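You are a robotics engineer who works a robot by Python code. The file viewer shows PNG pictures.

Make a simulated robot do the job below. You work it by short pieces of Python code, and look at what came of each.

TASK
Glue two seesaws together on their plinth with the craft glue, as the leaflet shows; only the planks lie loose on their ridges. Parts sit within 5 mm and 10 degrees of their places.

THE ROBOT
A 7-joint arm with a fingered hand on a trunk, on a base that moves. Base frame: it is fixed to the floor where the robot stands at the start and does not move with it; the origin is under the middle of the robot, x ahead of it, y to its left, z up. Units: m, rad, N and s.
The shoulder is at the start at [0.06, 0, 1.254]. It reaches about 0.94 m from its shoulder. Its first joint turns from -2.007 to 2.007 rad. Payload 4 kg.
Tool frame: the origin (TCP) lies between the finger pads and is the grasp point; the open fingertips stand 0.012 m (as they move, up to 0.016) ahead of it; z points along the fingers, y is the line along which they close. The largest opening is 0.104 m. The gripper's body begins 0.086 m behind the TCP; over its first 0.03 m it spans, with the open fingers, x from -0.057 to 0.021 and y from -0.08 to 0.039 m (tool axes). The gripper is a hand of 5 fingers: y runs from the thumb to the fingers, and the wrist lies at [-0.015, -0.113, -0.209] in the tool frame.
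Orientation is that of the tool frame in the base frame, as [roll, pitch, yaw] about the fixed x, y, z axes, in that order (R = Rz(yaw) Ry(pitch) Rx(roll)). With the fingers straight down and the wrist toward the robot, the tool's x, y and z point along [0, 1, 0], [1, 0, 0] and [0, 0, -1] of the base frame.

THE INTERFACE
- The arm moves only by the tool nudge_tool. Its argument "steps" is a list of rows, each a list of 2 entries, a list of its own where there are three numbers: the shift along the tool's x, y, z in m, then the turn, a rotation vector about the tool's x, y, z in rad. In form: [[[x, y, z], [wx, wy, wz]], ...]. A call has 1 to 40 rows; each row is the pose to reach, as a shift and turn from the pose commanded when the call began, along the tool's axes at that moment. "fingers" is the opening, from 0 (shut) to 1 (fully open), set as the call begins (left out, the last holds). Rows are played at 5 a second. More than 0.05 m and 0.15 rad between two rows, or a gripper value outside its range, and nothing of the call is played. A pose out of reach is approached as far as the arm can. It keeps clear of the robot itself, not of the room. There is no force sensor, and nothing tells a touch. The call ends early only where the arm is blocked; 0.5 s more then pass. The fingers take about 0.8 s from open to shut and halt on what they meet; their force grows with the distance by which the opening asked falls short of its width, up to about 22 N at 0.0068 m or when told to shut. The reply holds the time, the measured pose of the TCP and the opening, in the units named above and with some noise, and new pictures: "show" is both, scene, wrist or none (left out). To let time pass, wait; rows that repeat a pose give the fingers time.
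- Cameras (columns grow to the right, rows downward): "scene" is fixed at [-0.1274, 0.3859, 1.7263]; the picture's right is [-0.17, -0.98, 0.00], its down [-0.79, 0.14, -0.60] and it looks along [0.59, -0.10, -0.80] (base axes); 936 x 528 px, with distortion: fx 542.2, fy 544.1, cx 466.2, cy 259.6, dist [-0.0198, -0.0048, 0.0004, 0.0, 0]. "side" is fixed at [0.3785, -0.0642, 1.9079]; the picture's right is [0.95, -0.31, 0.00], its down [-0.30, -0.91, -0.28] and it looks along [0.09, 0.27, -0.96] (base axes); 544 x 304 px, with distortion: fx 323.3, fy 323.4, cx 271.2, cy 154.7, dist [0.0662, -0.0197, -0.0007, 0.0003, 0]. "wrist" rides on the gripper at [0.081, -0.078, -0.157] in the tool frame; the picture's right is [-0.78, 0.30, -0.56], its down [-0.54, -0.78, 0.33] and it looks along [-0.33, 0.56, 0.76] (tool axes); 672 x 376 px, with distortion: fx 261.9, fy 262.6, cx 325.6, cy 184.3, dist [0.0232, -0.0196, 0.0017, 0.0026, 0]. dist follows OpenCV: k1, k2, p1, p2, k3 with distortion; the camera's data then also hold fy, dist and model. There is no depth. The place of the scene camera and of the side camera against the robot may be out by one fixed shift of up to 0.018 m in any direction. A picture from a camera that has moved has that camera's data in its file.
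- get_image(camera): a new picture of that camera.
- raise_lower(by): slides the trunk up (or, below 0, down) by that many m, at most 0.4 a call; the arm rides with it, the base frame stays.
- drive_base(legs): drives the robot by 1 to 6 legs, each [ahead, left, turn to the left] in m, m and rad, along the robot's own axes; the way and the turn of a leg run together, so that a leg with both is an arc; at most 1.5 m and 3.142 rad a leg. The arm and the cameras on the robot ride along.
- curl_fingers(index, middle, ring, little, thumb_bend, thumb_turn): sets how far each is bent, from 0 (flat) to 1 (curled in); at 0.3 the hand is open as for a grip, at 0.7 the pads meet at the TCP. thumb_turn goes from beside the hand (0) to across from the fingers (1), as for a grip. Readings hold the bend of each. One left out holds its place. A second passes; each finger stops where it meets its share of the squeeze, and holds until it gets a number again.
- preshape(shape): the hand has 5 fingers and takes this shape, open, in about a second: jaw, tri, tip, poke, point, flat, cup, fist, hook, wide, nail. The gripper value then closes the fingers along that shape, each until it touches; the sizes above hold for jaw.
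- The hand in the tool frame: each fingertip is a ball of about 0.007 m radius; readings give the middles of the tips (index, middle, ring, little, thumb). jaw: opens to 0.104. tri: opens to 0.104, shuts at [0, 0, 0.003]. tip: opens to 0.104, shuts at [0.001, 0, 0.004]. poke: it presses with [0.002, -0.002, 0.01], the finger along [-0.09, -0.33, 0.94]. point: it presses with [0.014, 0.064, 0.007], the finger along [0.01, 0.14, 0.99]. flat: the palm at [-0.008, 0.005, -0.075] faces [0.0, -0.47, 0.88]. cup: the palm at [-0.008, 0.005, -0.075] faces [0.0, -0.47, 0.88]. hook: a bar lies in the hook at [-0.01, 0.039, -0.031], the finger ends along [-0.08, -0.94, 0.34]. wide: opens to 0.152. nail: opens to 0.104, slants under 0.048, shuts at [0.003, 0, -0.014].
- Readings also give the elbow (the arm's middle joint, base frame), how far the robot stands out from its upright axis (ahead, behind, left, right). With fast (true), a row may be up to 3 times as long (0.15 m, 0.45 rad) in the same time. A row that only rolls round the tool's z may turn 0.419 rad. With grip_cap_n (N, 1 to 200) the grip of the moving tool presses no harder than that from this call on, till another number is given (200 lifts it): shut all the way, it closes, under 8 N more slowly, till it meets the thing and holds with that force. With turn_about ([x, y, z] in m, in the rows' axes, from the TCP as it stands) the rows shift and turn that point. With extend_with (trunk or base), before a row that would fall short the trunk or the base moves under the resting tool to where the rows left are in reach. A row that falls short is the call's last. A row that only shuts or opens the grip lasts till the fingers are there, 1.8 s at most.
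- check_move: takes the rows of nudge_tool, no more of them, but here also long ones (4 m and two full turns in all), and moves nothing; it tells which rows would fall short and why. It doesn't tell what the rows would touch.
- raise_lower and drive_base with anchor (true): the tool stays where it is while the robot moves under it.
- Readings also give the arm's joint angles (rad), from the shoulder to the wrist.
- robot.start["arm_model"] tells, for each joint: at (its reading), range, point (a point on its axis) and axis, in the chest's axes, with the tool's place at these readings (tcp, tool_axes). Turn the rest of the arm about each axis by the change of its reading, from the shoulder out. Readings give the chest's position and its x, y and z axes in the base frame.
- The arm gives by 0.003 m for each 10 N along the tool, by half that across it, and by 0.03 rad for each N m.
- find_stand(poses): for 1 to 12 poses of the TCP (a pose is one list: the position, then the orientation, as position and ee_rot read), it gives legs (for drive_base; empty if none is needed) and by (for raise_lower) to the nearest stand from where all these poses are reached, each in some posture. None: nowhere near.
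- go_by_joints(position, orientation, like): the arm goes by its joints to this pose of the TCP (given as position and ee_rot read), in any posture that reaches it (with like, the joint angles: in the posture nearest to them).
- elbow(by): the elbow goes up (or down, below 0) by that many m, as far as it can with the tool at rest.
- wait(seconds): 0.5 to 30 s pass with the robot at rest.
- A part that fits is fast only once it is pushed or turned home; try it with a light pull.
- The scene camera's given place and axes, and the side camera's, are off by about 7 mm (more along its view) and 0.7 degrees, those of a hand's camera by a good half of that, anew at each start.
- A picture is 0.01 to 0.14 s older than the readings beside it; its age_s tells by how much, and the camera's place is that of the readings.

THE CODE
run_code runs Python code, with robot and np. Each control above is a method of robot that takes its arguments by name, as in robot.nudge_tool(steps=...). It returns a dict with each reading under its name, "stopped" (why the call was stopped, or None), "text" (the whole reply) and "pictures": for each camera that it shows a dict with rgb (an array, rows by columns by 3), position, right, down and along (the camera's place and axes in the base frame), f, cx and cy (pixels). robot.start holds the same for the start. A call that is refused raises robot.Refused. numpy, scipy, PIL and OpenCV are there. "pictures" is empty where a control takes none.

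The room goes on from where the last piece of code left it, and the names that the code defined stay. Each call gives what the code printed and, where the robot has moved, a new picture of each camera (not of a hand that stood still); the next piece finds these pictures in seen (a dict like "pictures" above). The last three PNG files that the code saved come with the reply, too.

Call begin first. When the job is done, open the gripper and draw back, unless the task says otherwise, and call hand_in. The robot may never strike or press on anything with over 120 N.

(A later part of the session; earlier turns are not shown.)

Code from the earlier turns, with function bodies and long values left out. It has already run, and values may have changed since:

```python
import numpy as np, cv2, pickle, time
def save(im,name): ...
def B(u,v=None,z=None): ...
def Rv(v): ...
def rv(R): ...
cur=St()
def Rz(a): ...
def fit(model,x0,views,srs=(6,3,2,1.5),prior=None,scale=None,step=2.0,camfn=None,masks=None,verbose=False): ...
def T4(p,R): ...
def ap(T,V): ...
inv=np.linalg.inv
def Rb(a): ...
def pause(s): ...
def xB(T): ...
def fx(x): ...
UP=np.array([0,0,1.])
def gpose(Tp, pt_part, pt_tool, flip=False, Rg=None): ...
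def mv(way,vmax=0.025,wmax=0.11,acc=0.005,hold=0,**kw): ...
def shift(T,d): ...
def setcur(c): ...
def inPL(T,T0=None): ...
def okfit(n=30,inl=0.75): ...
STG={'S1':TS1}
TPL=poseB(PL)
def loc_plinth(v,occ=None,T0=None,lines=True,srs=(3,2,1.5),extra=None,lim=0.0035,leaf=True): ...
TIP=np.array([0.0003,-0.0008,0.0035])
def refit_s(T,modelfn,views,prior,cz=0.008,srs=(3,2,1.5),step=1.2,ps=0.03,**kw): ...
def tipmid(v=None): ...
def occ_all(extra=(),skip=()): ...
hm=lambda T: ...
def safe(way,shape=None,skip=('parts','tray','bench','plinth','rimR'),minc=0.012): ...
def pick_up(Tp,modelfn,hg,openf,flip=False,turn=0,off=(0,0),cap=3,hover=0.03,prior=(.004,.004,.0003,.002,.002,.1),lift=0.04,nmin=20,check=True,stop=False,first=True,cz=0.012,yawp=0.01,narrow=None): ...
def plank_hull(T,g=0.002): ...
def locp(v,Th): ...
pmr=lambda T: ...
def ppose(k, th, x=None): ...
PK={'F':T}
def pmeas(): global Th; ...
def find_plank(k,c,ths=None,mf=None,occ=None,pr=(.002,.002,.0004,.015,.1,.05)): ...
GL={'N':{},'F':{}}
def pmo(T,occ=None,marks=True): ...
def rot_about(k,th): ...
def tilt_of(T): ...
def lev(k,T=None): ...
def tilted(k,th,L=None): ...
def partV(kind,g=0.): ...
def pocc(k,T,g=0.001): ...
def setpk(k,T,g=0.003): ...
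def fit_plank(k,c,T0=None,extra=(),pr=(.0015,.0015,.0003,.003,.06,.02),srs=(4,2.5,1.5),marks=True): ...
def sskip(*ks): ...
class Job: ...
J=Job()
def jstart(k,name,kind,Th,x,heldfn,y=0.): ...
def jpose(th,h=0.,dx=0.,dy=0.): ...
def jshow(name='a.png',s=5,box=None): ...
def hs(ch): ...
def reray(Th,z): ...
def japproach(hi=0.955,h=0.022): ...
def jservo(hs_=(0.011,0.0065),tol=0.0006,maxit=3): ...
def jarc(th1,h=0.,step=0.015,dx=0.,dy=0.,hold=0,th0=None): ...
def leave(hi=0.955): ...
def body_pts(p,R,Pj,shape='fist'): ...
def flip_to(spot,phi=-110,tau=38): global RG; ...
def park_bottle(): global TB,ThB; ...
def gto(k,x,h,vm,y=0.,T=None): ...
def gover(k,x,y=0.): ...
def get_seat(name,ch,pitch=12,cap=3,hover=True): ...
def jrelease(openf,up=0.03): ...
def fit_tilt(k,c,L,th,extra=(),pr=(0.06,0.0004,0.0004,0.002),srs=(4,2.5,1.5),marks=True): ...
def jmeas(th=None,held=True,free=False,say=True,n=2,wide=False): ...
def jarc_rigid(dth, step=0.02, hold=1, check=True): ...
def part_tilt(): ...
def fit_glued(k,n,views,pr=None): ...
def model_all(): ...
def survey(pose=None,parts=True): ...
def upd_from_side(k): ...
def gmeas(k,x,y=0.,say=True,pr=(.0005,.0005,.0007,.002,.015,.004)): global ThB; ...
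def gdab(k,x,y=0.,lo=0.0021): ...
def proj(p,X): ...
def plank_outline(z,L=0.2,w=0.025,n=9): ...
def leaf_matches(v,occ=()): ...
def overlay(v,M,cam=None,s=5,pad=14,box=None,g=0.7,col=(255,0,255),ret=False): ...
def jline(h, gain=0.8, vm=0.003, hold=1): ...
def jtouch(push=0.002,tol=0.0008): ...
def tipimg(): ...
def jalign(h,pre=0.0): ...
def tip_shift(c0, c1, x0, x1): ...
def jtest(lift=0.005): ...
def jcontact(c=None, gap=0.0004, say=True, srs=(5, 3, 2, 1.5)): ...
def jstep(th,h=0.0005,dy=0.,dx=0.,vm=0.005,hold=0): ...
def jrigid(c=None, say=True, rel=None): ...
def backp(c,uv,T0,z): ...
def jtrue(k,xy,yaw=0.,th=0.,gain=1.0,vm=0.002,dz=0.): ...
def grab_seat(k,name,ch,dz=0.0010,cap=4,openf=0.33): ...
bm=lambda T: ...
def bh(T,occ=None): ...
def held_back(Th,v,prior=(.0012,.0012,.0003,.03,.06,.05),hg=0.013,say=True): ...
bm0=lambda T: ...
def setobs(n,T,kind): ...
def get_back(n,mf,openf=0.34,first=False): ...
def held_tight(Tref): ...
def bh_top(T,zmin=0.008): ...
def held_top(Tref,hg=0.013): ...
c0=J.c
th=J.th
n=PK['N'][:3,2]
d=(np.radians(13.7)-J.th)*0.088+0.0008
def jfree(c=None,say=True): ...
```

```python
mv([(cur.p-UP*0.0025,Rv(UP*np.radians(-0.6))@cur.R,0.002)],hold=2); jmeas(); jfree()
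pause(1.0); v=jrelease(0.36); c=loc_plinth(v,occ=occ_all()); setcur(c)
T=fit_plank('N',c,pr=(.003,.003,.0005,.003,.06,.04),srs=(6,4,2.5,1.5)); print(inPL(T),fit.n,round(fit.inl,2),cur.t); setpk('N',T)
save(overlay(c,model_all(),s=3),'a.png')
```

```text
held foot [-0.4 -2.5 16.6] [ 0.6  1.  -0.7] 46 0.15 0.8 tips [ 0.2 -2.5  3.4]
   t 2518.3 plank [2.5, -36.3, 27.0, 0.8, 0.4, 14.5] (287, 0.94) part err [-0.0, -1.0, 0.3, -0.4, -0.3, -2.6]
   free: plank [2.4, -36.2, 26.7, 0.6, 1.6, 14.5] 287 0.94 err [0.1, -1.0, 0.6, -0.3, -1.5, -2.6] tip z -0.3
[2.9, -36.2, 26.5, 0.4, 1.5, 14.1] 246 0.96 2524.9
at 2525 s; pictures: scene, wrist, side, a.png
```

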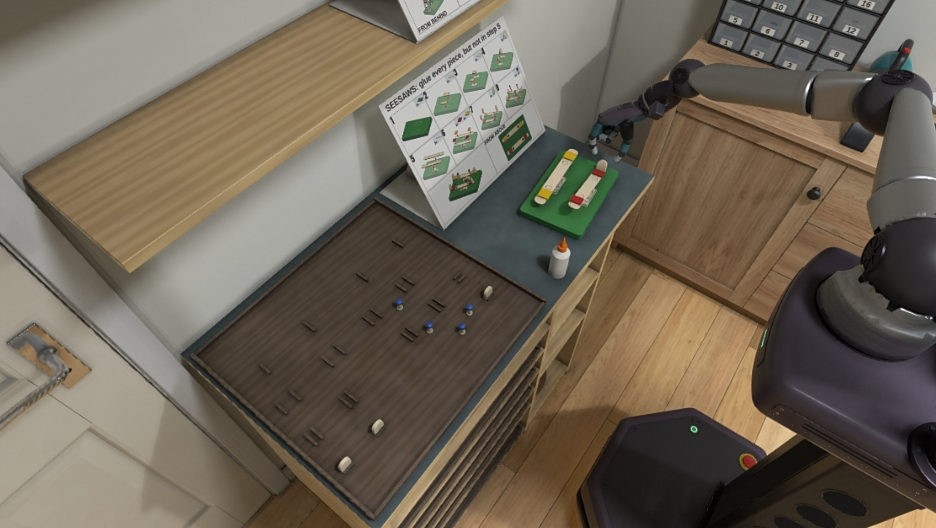

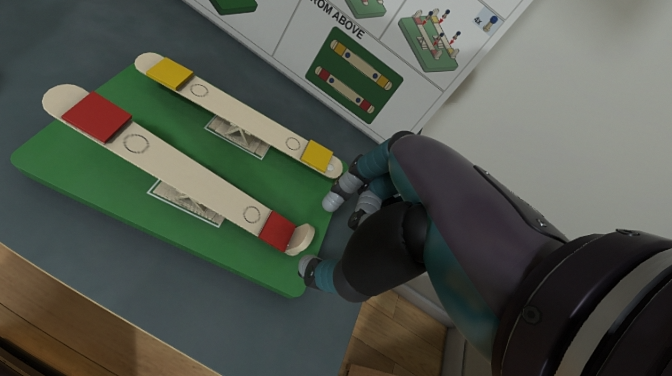

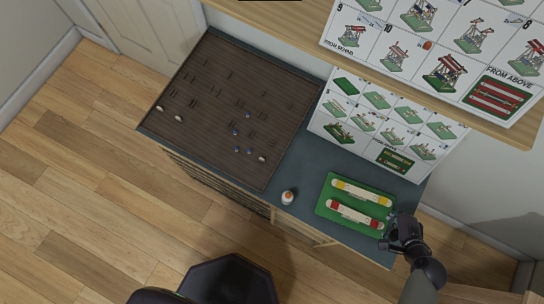

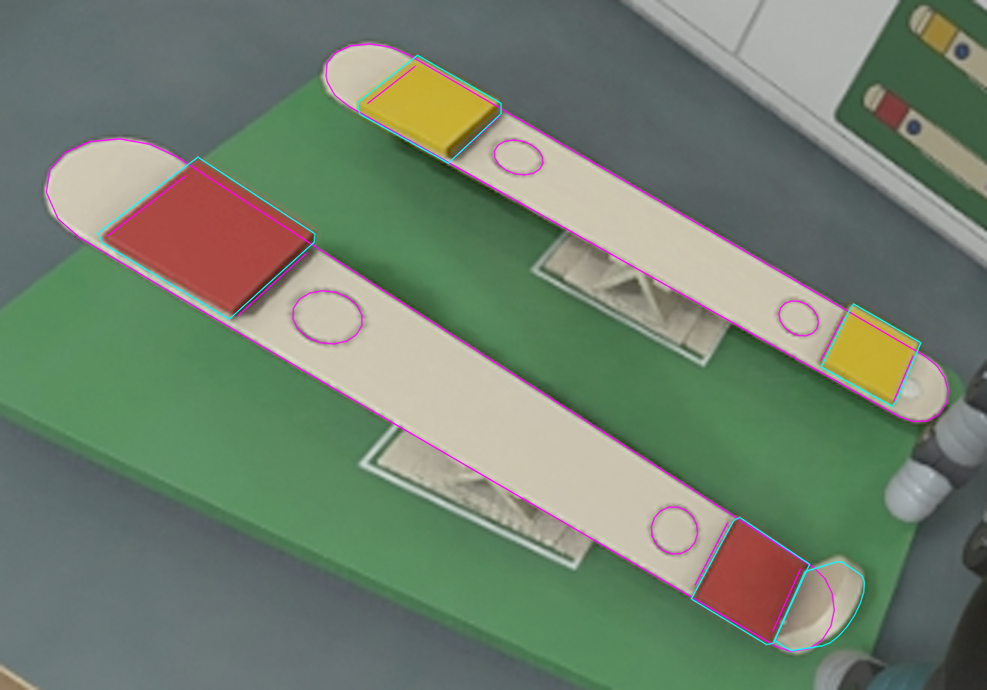

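```python
def canon(k): setpk(k,tilted(k,tilt_of(PK[k]),lev(k)))
canon('N'); canon('F'); GL['N']['B4']=(T4([0.0884,-0.0004,0],Rz(-0.4)),'back'); setpk('N',PK['N'])
way=leave(0.965)+[(B(0.30,0.54,0.965),Rb(96))]; safe(way,minc=0.008); mv(way,vmax=0.04,wmax=0.14,fingers=0.30)
p,R=gpose(STG['B3'],[0,0,0.013],TIP); way=[(p+UP*0.075,R)]; safe(way+[(p,R)],'pt',minc=0.005); mv(way,vmax=0.035,wmax=0.14)
Tp,v=pick_up(STG['B3'],bm,0.013,0.30,stop=True,first=False,nmin=12,prior=(.004,.004,.0003,.002,.002,.04),cz=0.016); STG['B3']=Tp
save(overlay(v,bm(Tp)+hm(STG['H3']),s=5,box=(240,130,400,290)),'a.png')
```

```text
clear {'bottle': 0.068, 'sF_plank': 0.05, 'sF_Y2': 0.05, 'sN_plank': 0.061, 'sN_R2': 0.057, 'sN_R1': 0.065, 'sN_B4': 0.034} err 0.0002 jm [0.62 1.15 1.31 0.98 1.63 1.2  2.12] q [ 0.37  0.87  0.27  1.68 -1.23  0.    0.88]
clear {'bottle': 0.05, 'xH3': 0.008, 'xH4': 0.045} err 0.0001 jm [1.11 0.94 1.2  0.98 1.52 1.   1.77] q [ 0.63  1.77  1.31  1.22 -1.03  0.94 -1.23]
clear {'bottle': 0.071, 'xH3': 0.022, 'xH4': 0.055} err 0.0002 jm [1.3  0.99 1.21 1.23 1.84 1.02 1.81] q [ 0.64  1.72  1.32  1.26 -1.02  0.96 -1.19]
hover [0.1391, 0.5001, 0.825, 90.0, 0.0, -0.0] 21 0.06 0.0345
at 2536 s; pictures: scene, wrist, side, a.png
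```

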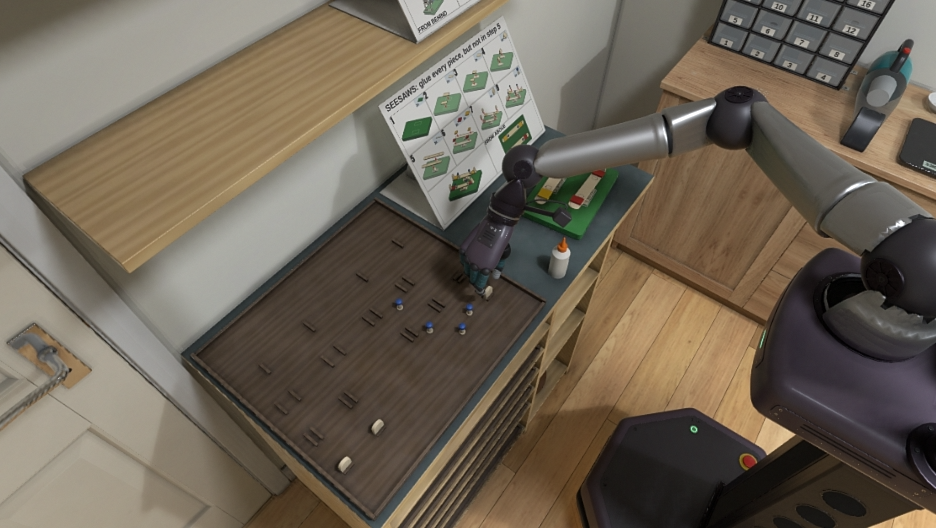

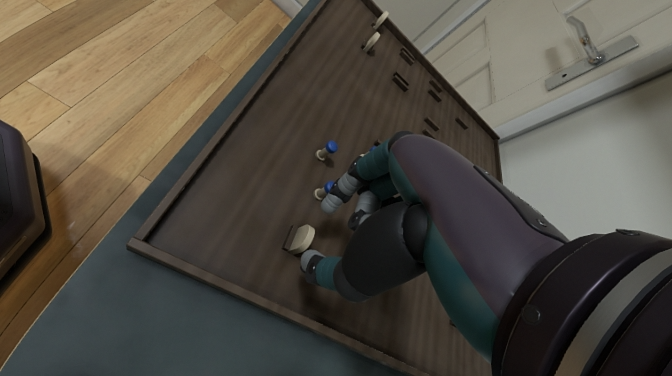

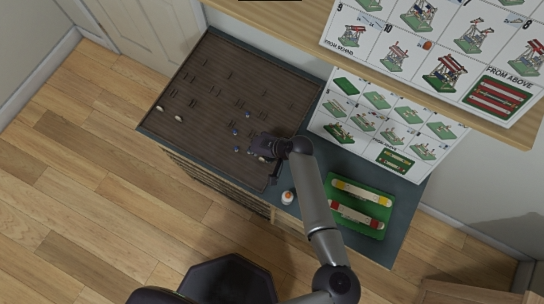

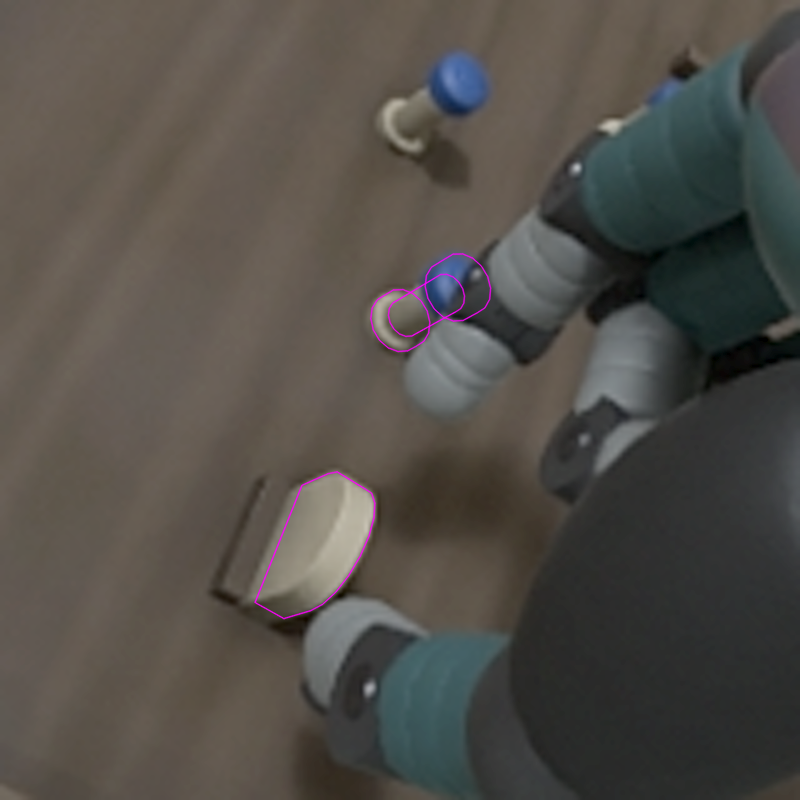

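```python
Th,v=pick_up(STG['B3'],bm,0.013,None,first=False,nmin=12,cap=3,prior=(.002,.002,.0003,.002,.002,.03),cz=0.016,off=(0,-0.001),lift=0.045)
Th[1,3]=tipmid(v)[1]; Th=held_back(Th,v); okfit(30,0.7)
T3=refit_s(STG['H3'],hm,[v],[.003,.003,.0002,.002,.002,.001]); print('H3',fx(xB(T3)),fit.n,fit.inl)
way=[(np.r_[cur.p[:2],0.965],None),(B(0.32,0.55,0.965),Rb(96))]; safe(way,minc=0.008); mv(way,vmax=0.04,wmax=0.14)
jstart('F','B3','back',Th,0.0882,held_back); J.th=0.0
japproach(0.965,h=0.022); Tref=J.Th.copy(); J.heldfn=held_top(Tref); jservo(hs_=(0.012,0.007),maxit=2); jshow(s=6,box=(250,160,390,290))
```

```text
clear {'bottle': 0.07, 'xH3': 0.023, 'xH4': 0.056} err 0.0 jm [1.31 1.   1.25 1.23 1.86 1.06 1.81] q [ 0.64  1.71  1.31  1.27 -1.01  0.95 -1.19]
hover [0.1392, 0.4996, 0.825, 89.9, 0.0, -0.0] 22 0.06 0.0345
low [ -0.5  -0.5 -14.1]
at [ 0.6 -0.2  0.5]
w 0.0216 0.0216 [[0.5, 15.7, 4.3], [0.2, -18.4, 1.8]]
held foot [-0.8 -1.1 16. ] mid [-0.8 -0.8  3. ] [-1.2 -0.1 -0.9] 76 0.07 1.0 s -0.000 tips [ 0.4 -1.4  3. ]
H3 [0.0838, 0.5062, 0.825, -20.0, 0.0, 0.0] 29 0.9655172413793104
clear {'bottle': 0.064, 'xH3': 0.056, 'xH4': 0.079} err 0.0002 jm [1.08 1.06 1.16 1.03 1.46 0.96 1.85] q [ 0.61  0.96  0.55  1.63 -1.4   0.16  0.86]
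clear {'sN_plank': 0.058, 'sN_R2': 0.055, 'sN_R1': 0.078, 'sN_B4': 0.04} err 0.0002 jm [0.8  1.18 1.41 1.03 1.47 1.39 2.15] q [ 1.13  1.52  1.12  1.1  -1.06  0.55 -0.38]
held foot [-0.5 -0.9 16. ] mid [-0.4 -0.7  3.1] [-1.1 -0.5  0.5] 72 0.12 0.92 s -0.004 tips [ 0.  -0.3  3.2]
   t 2552.3 plank [2.5, 39.3, 26.4, 0.4, 0.1, 0.1] (252, 0.96) part err [0.5, 0.8, 22.0, 0.8, 0.1, -0.5]
held foot [-0.4 -1.  16.1] [-1.  -0.5  0.3] 44 0.16 0.89 tips [ 0.  -0.3  3.2]
   t 2554.1 plank [2.5, 39.4, 26.4, 0.3, 0.1, 0.2] (253, 0.96) part err [-1.4, 0.2, 11.9, 0.1, -0.0, -0.4]
held foot [-0.4 -1.  16.1] [-1.  -0.5  0.4] 44 0.14 0.93 tips [ 0.  -0.3  3.2]
   t 2554.8 plank [2.2, 39.4, 26.4, 0.2, 0.1, 0.0] (260, 0.97) part err [0.4, 0.5, 7.4, 0.2, 0.0, 0.3]
held foot [-0.4 -1.1 16.1] [-1.  -0.5  0.4] 45 0.15 0.89 tips [ 0.  -0.3  3.2]
   t 2555.4 plank [2.2, 39.4, 26.3, 0.3, 0.1, 0.2] (266, 0.95) part err [0.3, -0.9, 5.7, 0.1, -0.2, -0.2]
held foot [-0.5 -1.  16.1] [-1.  -0.6  0.4] 44 0.16 0.91 tips [ 0.  -0.6  3.5]
   t 2555.9 plank [2.4, 39.5, 26.3, 0.2, 0.0, 0.2] (262, 0.95) part err [-0.3, 0.5, 5.6, 0.2, 0.1, -0.1]
at 2556 s; pictures: scene, wrist, side, a.png
```

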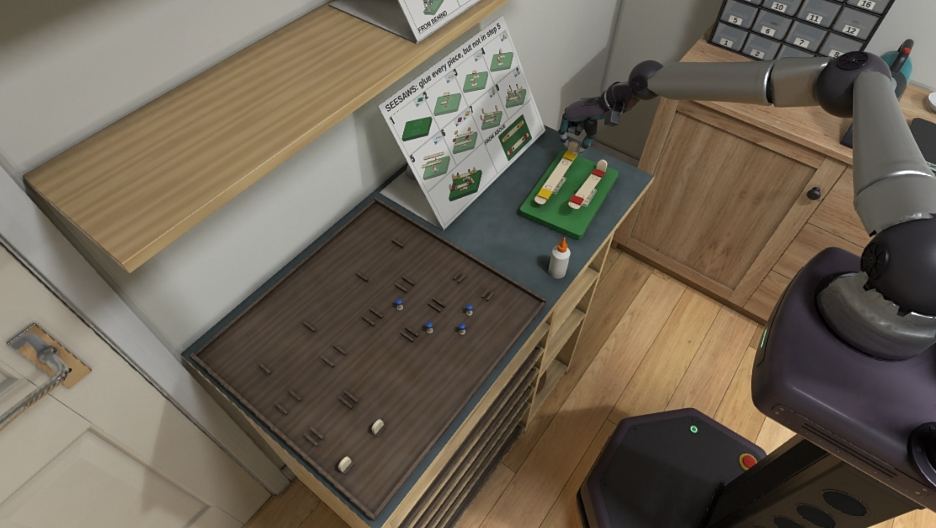

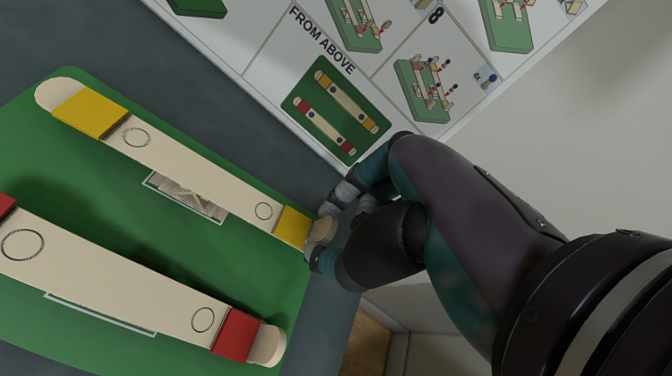

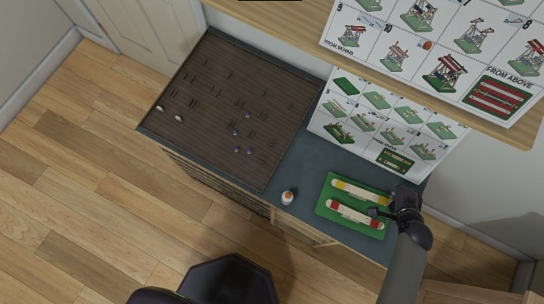

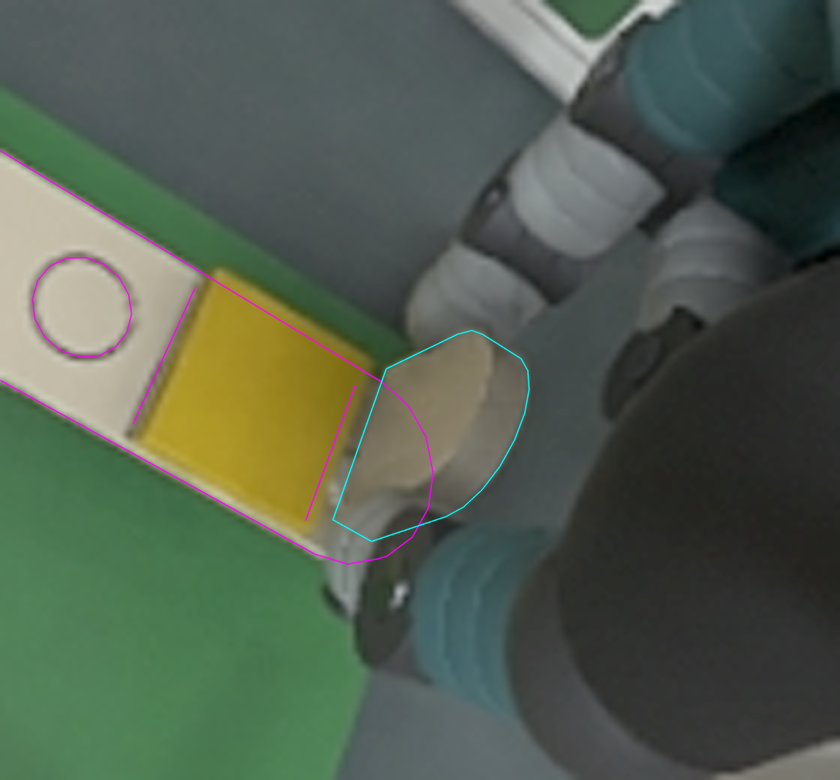

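```python
jtouch(push=0.0012); pause(4); jmeas(); c0=J.c; tip_shift.T=PK['F'].copy()
th=J.th; jarc_rigid(0.10,step=0.025,hold=0); jmeas(th=th+0.10,wide=True); jfree(); print(tip_shift(c0,J.c,0.036,0.056))
jshow(s=6,box=(250,160,390,290))
```

```text
held foot [-0.4 -1.1 16.1] [-1.1 -0.8  0.2] 45 0.15 0.93 tips [ 0.  -0.6  3.5]
   t 2556.7 plank [2.4, 39.4, 26.2, 0.4, 0.0, 0.3] (271, 0.96) part err [-0.2, -0.2, 3.7, -0.1, 0.2, -0.4]
held foot [-0.4 -1.1 16.1] [-1.1 -0.8  0.2] 44 0.17 0.93 tips [ 0.  -0.6  3.5]
   t 2557.4 plank [2.3, 39.4, 26.2, 0.4, 0.0, 1.9] (277, 0.95) part err [-0.4, 0.3, 1.0, -0.1, 0.2, -2.0]
held foot [-0.4 -1.1 16.1] [-1.1 -0.7  0.2] 44 0.17 0.91 tips [ 0.  -0.6  3.5]
   t 2561.4 plank [1.9, 39.4, 26.3, 0.2, 0.0, 1.9] (286, 0.95) part err [-0.3, 0.5, 0.7, 0.0, 0.2, -1.9]
clear {'sN_plank': 0.036, 'sN_R2': 0.035, 'sN_B4': 0.021} err 0.0 jm [0.84 1.06 1.39 0.94 1.86 1.39 2.49] q [ 1.12  1.64  1.17  0.97 -0.96  0.62 -0.51]
held foot [-0.2 -1.3 16.1] [-1.  -0.5  0.2] 42 0.22 0.9 tips [ 0.  -0.6  3.5]
   t 2562.6 plank [3.3, 39.1, 26.2, 0.5, -0.0, 8.3] (276, 0.95) part err [-0.3, 0.0, 1.1, -0.1, 0.1, -2.2]
   free: plank [3.2, 39.2, 26.1, 0.4, 0.3, 8.2] 276 0.96 err [-0.3, -0.0, 1.2, -0.1, -0.2, -2.2] tip z 9.8
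[-0.06 -0.18  0.99]
at 2564 s; pictures: scene, wrist, side, a.png
```

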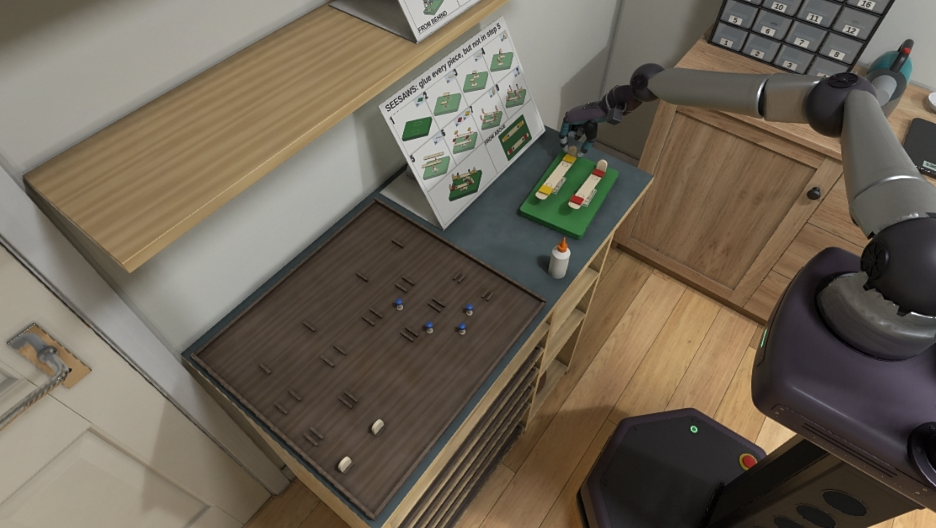

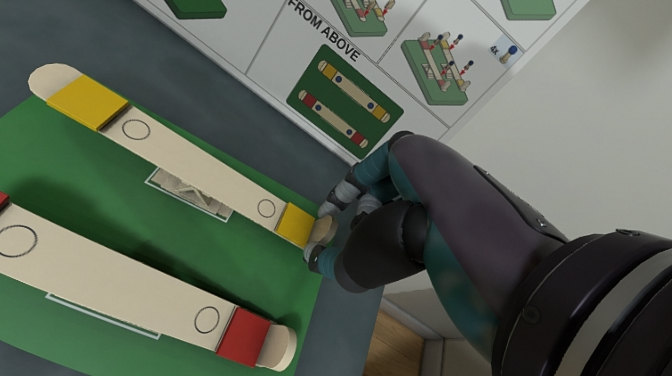

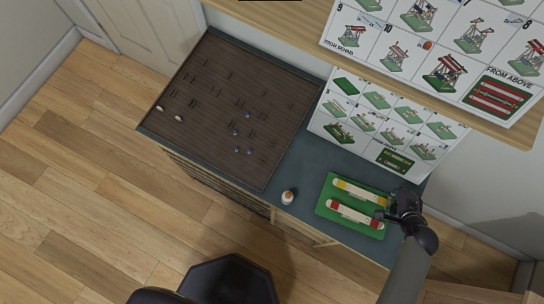

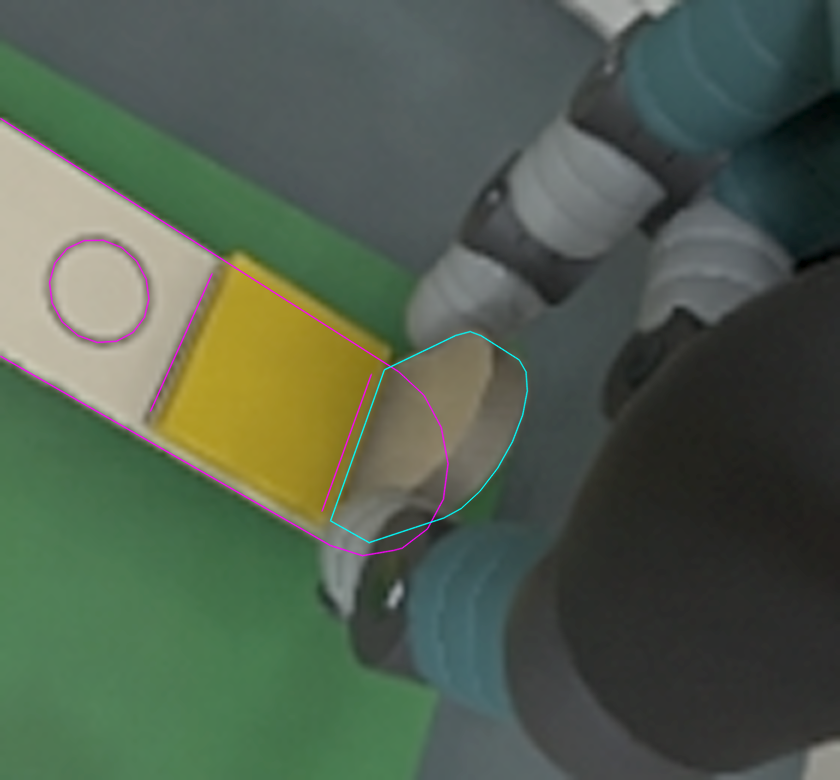

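```python
c0=J.c; tip_shift.T=PK['F'].copy(); ex=PK['F'][:3,0]; mv([(cur.p+ex*0.002,None,0.002)],hold=2); jmeas(); jfree(); print('shift px',tip_shift(c0,J.c,0.036,0.056))
def jmove(k,Tw,gain=1.0,vm=0.003,hold=1,wmax=0.03):
    # bring the plank (fixed to the held part) from its measured pose to Tw
    Tn=PK[k]; Pp=ap(Tn@J.rel,[[0,0,0]])[0]; Pw=ap(Tw@J.rel,[[0,0,0]])[0]; w=rv(Tn[:3,:3].T@Tw[:3,:3]); w[0]=0; Rw=Rv(Tn[:3,:3]@w*gain)
    T=T4(Pp+(Pw-Pp)*gain-Rw@Pp,Rw)@T4(cur.p,cur.R); way=[(T[:3,3],T[:3,:3],vm)]; safe(way,skip=sskip(k),minc=0.0); mv(way,hold=hold,wmax=wmax)
    J.L=lev(k,Tw); setpk(k,Tw); jmeas(th=tilt_of(Tw),wide=True); jfree()
def nom(k,th=0.,dx=0.,dy=0.): 
    xy={'N':(2.0,-36.9),'F':(1.6,38.0)}[k]; return tilted(k,np.radians(th),shift(TPL,[xy[0]/1000+dx,xy[1]/1000+dy,0.0261]))
jmove('F',nom('F',13.3))
jshow(s=6,box=(250,160,390,290))
```

```text
held foot [-0.2 -1.3 16.1] [-1.  -0.6  0.2] 42 0.21 0.88 tips [ 0.  -0.6  3.5]
   t 2567.5 plank [3.8, 39.1, 26.1, 0.1, -0.1, 8.2] (274, 0.95) part err [-0.2, 0.1, 1.1, 0.1, 0.1, -2.3]
   free: plank [3.8, 39.1, 26.0, 0.2, 0.3, 8.3] 278 0.96 err [-0.2, -0.1, 1.4, 0.0, -0.3, -2.4] tip z 9.6
shift px [ 0.16 -0.28  0.99]
clear {'sN_plank': 0.03, 'sN_R2': 0.028, 'sN_B4': 0.017} err 0.0 jm [0.84 0.99 1.31 0.85 1.9  1.3  2.42] q [ 1.11  1.71  1.25  0.88 -0.92  0.71 -0.58]
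held foot [-0.4 -1.2 16.1] [-1.  -0.5  0.4] 46 0.14 0.8 tips [ 0.  -0.6  3.5]
   t 2574.8 plank [4.2, 38.5, 26.1, 0.6, -0.1, 14.1] (278, 0.96) part err [-0.3, -1.7, 3.2, -0.5, 0.1, -3.1]
   free: plank [4.1, 38.6, 26.0, 0.6, 0.3, 14.2] 281 0.96 err [-0.4, -1.7, 3.5, -0.5, -0.2, -3.2] tip z -0.5
at 2575 s; pictures: scene, wrist, side, a.png
```

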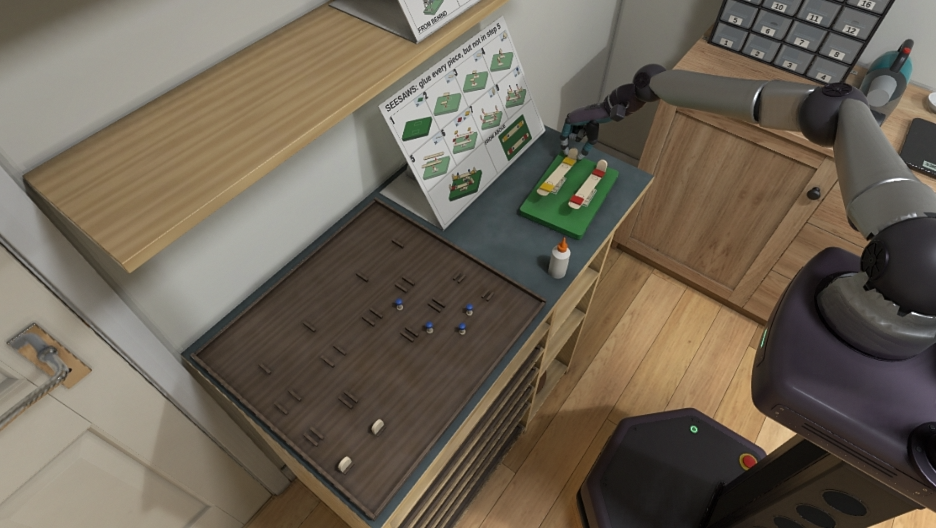

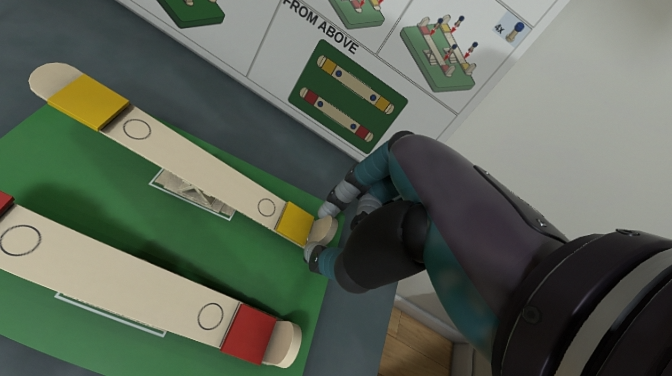

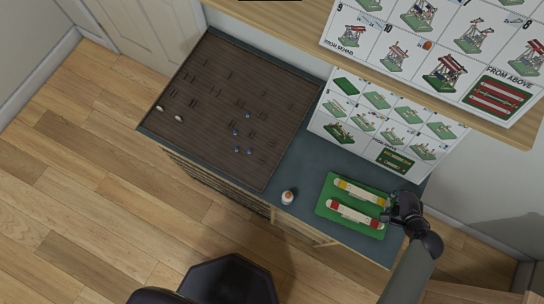

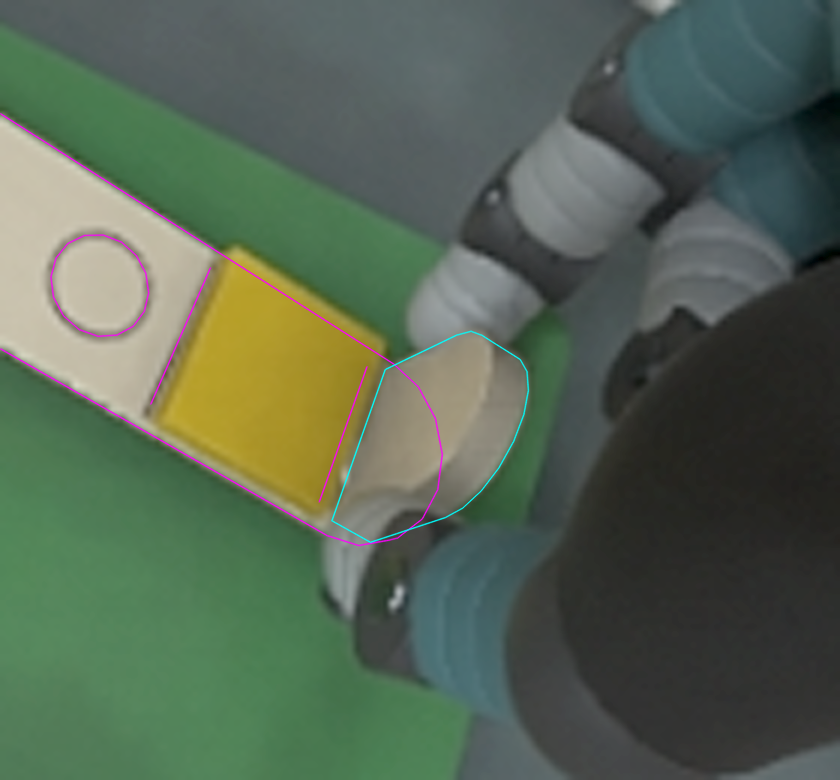

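```python
canon('F'); J.L=lev('F'); J.th=tilt_of(PK['F'])
jalign(0.003); 
if np.hypot(*J.e[:2,3])>0.0008: jline(0.0025,hold=0); jmeas(free=True)
jline(-0.001,gain=0.5,hold=2); print(np.round(cur.dev*1000,1)); J.t0=cur.t; jmeas(); jshow(s=6,box=(250,160,390,290))
```

```text
held foot [-0.5 -1.2 16.1] [-1.  -0.6  0.3] 46 0.18 0.98 tips [ 0.  -0.6  3.5]
   t 2576.0 plank [4.4, 38.6, 26.0, 0.7, -0.0, 14.3] (277, 0.95) part err [-1.0, 0.6, 2.0, -0.2, -0.1, -0.2]
held foot [-0.4 -1.2 16.1] [-1.  -0.4  0.3] 46 0.17 0.91 tips [ 0.  -0.6  3.5]
   t 2576.6 plank [4.3, 38.5, 26.1, 0.6, -0.0, 14.3] (281, 0.94) part err [0.3, 0.2, 2.5, -0.2, -0.1, -0.0]
[ 0.2 -0.   1.5]
held foot [-0.5 -1.  16.1] [-1.  -0.4  0.3] 47 0.17 0.96 tips [ 0.  -0.6  3.5]
   t 2577.5 plank [4.2, 38.6, 26.0, 0.3, -0.1, 14.1] (281, 0.96) part err [0.6, 0.3, 0.3, 0.0, -0.0, 0.2]
at 2578 s; pictures: scene, wrist, side, a.png
```

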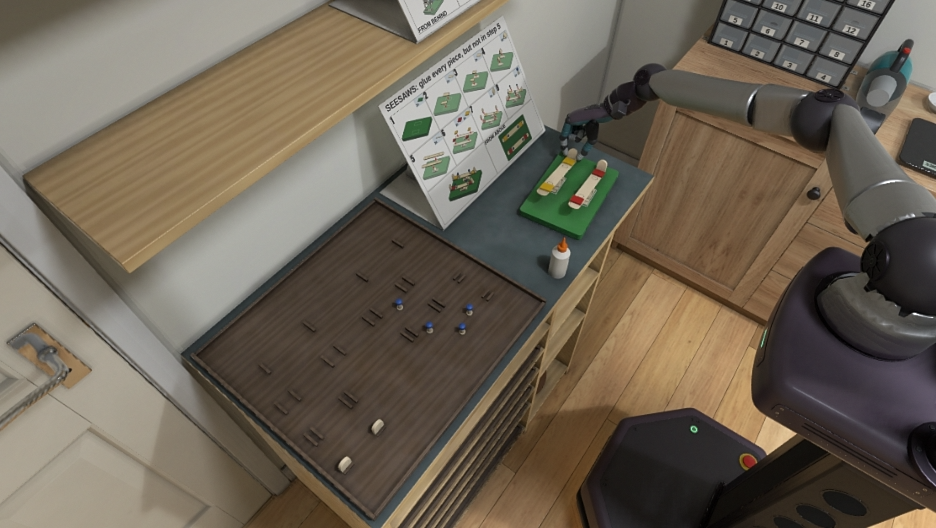

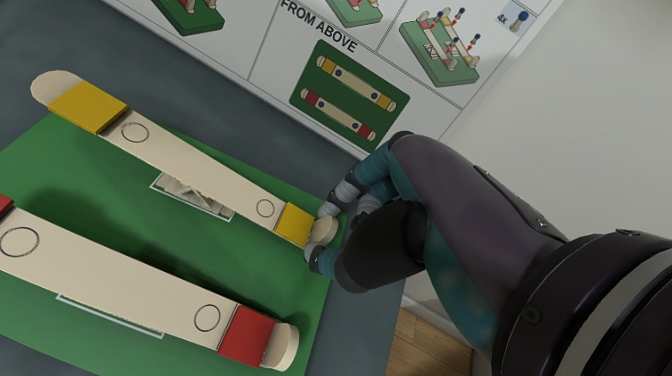

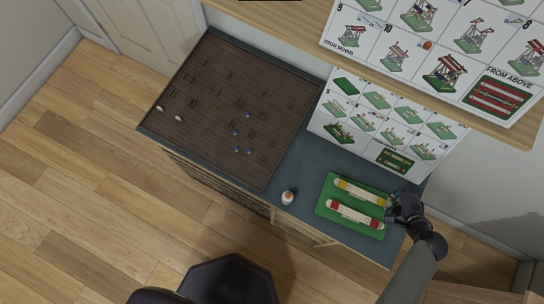

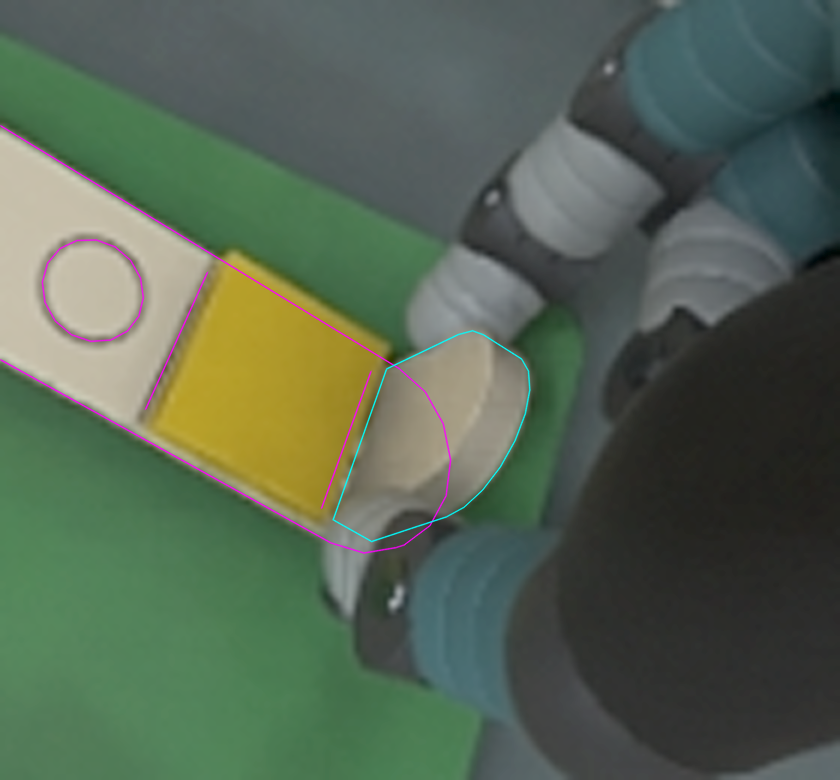

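```python
pause(10); jmeas(); c0=J.c; tip_shift.T=PK['F'].copy()
mv([(cur.p+PK['F'][:3,2]*0.001,None,0.002)]); th=J.th; jarc_rigid(-0.07,step=0.02,hold=1); jmeas(th=th-0.06,wide=True); jfree(); print('shift px',tip_shift(c0,J.c,0.036,0.056)); jshow(s=6,box=(250,160,390,290))
```

```text
held foot [-0.7 -0.9 16.1] [-1.1 -0.8  0.2] 47 0.2 0.98 tips [ 0.  -0.6  3.5]
   t 2587.5 plank [4.0, 38.7, 26.0, 0.3, -0.2, 14.1] (282, 0.95) part err [0.7, 0.3, 0.1, -0.1, -0.1, -0.2]
clear {'sN_plank': 0.032, 'sN_R2': 0.03, 'sN_B4': 0.018} err 0.0 jm [0.85 0.99 1.3  0.8  1.95 1.26 2.39] q [ 1.11  1.7   1.24  0.88 -0.92  0.71 -0.58]
held foot [-0.4 -1.3 16.1] [-1.1 -1.   0.2] 45 0.27 0.73 tips [ 0.  -0.6  3.5]
   t 2588.9 plank [3.7, 38.8, 26.1, -0.2, -0.3, 10.7] (275, 0.95) part err [0.4, -0.0, 1.1, 0.5, -0.1, -0.9]
   free: plank [3.7, 38.8, 26.1, -0.2, -0.3, 10.7] 272 0.95 err [0.4, 0.0, 1.0, 0.5, -0.0, -0.8] tip z 5.6
shift px [-0.11 -0.15  0.99]
at 2589 s; pictures: scene, wrist, side, a.png
```

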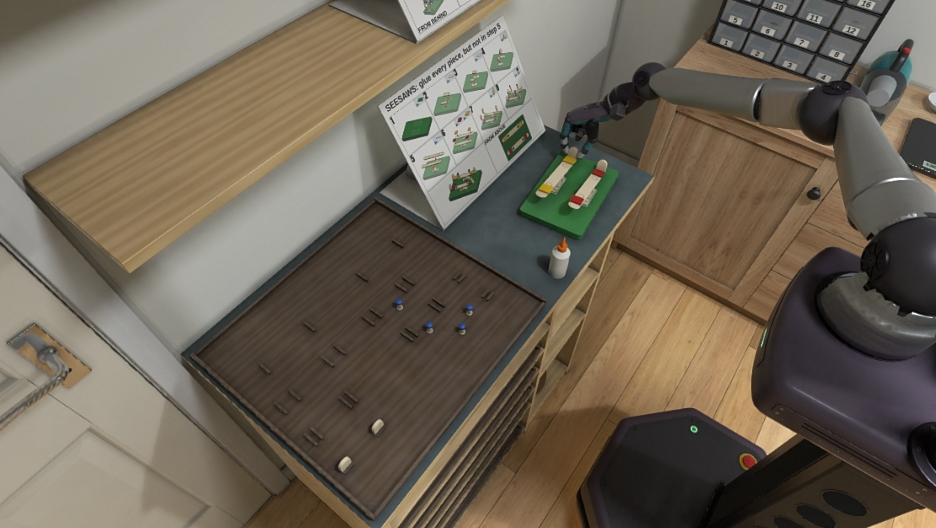

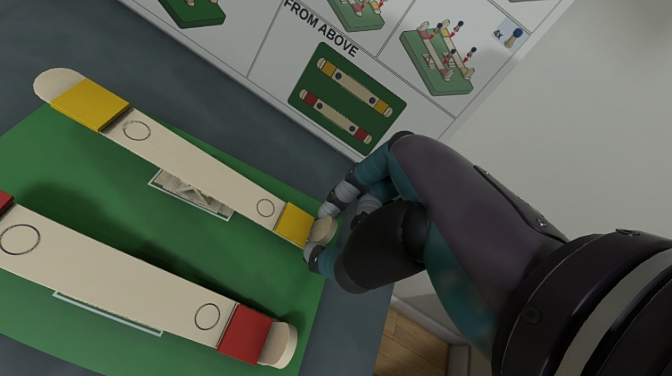

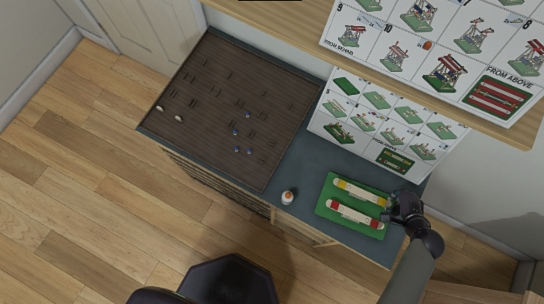

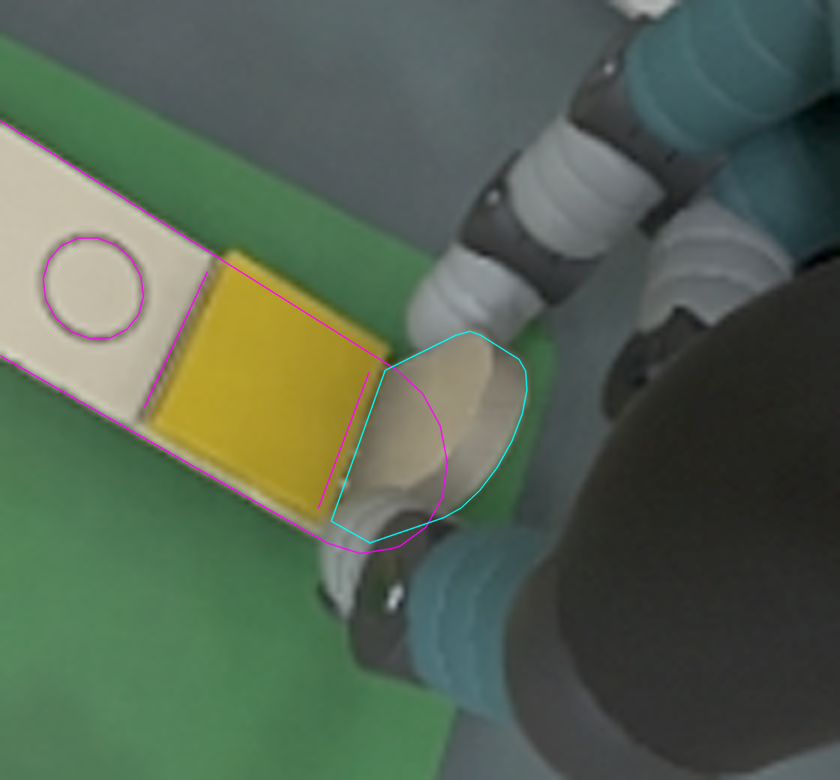

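```python
pause(15); jmeas(); jfree(); c0=J.c; tip_shift.T=PK['F'].copy(); T=PK['F']
mv([(cur.p+T[:3,0]*0.003-T[:3,1]*0.002,None,0.0015)],hold=2); jmeas(wide=True); jfree(); print('shift px',tip_shift(c0,J.c,0.036,0.056)); jshow(s=6,box=(250,160,390,290))
```

```text
held foot [-0.5 -1.8 16. ] [-1.  -0.7  0.3] 46 0.14 0.83 tips [ 0.1 -1.   3.8]
   t 2603.9 plank [3.6, 37.3, 26.4, 0.6, 0.1, 10.1] (284, 0.95) part err [0.3, -0.1, 0.3, -0.2, -0.2, -0.0]
   free: plank [3.5, 37.4, 26.2, 0.5, 0.9, 10.1] 282 0.95 err [0.3, -0.1, 0.5, -0.2, -1.0, -0.0] tip z 6.7
held foot [-0.5 -1.7 16. ] [-1.  -0.3  0.3] 46 0.2 0.78 tips [ 0.1 -1.   3.8]
   t 2605.0 plank [6.5, 37.3, 26.9, 0.4, 0.2, 11.9] (290, 0.91) part err [0.6, -1.1, 2.5, -0.0, -0.4, -1.3]
   free: plank [6.7, 36.7, 27.8, 0.0, 0.9, 11.3] 283 0.95 err [0.6, -0.0, 0.6, 0.3, -1.1, -0.7] tip z 6.2
shift px [ 0.26 -1.05  0.99]
at 2605 s; pictures: scene, wrist, side, a.png
```

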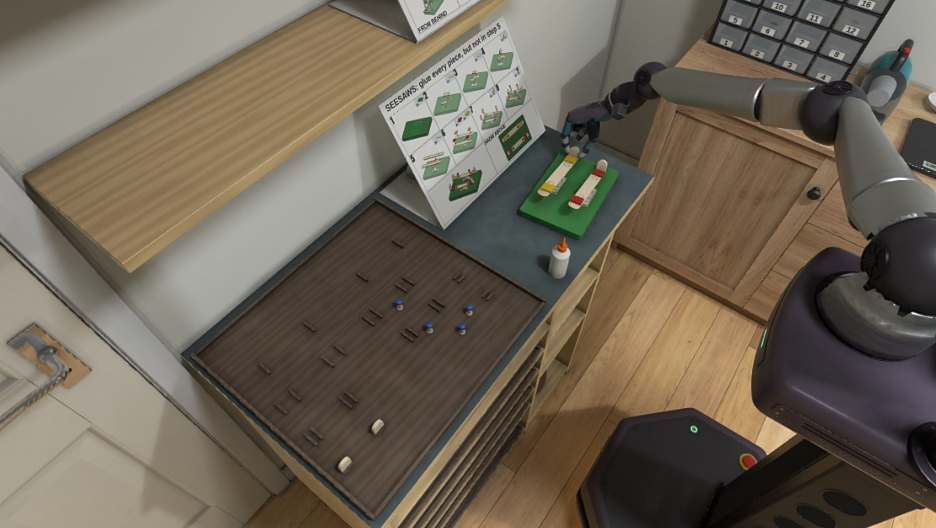

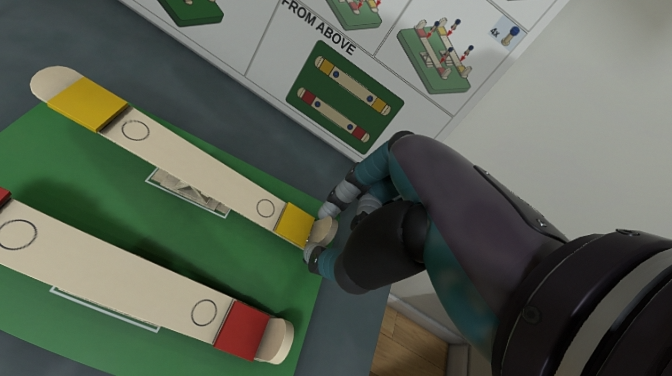

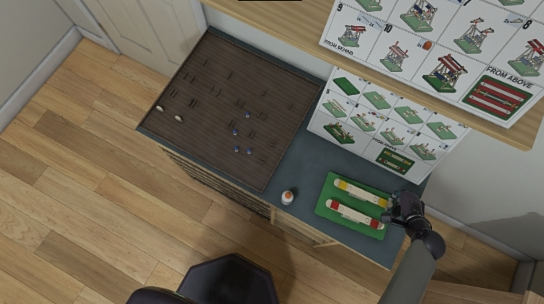

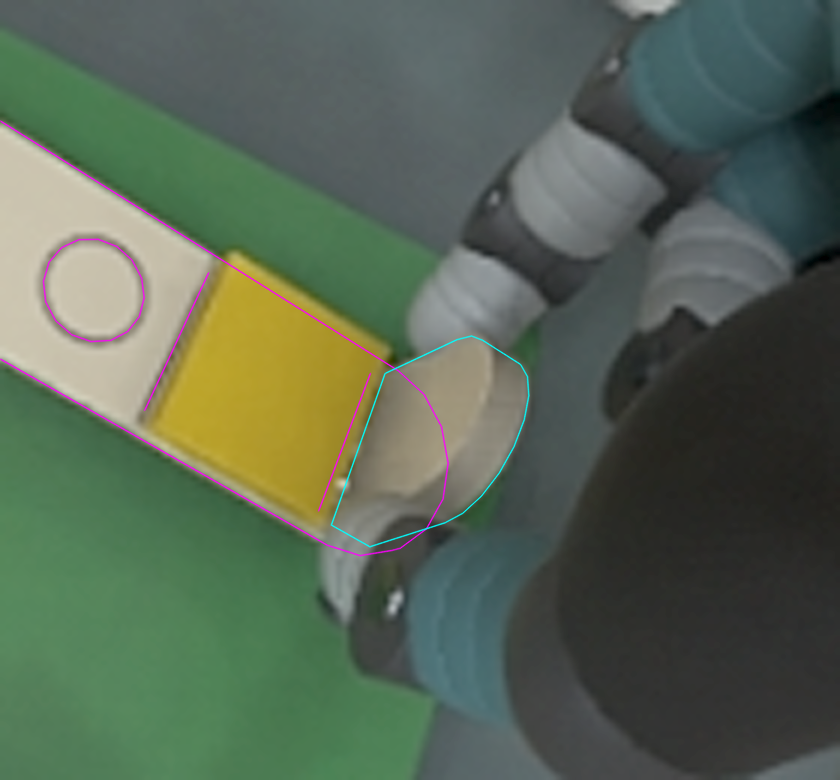

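```python
jmove('F',nom('F',13.5))
x=inPL(PK['F']); w=inPL(nom('F',13.5))
if abs(x[0]-w[0])>1.2 or abs(x[1]-w[1])>1.5 or abs(x[2]-w[2])>0.8 or abs(x[3])>1: jmove('F',nom('F',13.7),gain=0.7)
jshow(s=6,box=(250,160,390,290))
```

```text
clear {'sN_plank': 0.029, 'sN_R2': 0.028, 'sN_B4': 0.017} err 0.0001 jm [0.85 0.99 1.3  0.81 1.96 1.26 2.39] q [ 1.1   1.72  1.26  0.84 -0.89  0.74 -0.61]
held foot [-0.6 -1.6 16. ] [-0.9 -0.1  0.3] 46 0.17 0.83 tips [ 0.1 -1.   3.8]
   t 2607.5 plank [2.9, 36.6, 26.7, 0.1, 0.0, 14.1] (289, 0.95) part err [0.7, 0.1, 0.2, 0.3, -0.2, -1.2]
   free: plank [2.8, 36.7, 26.5, -0.0, 0.9, 14.0] 291 0.95 err [0.8, 0.1, 0.4, 0.3, -1.1, -1.2] tip z 0.4
at 2608 s; pictures: scene, wrist, side, a.png
```

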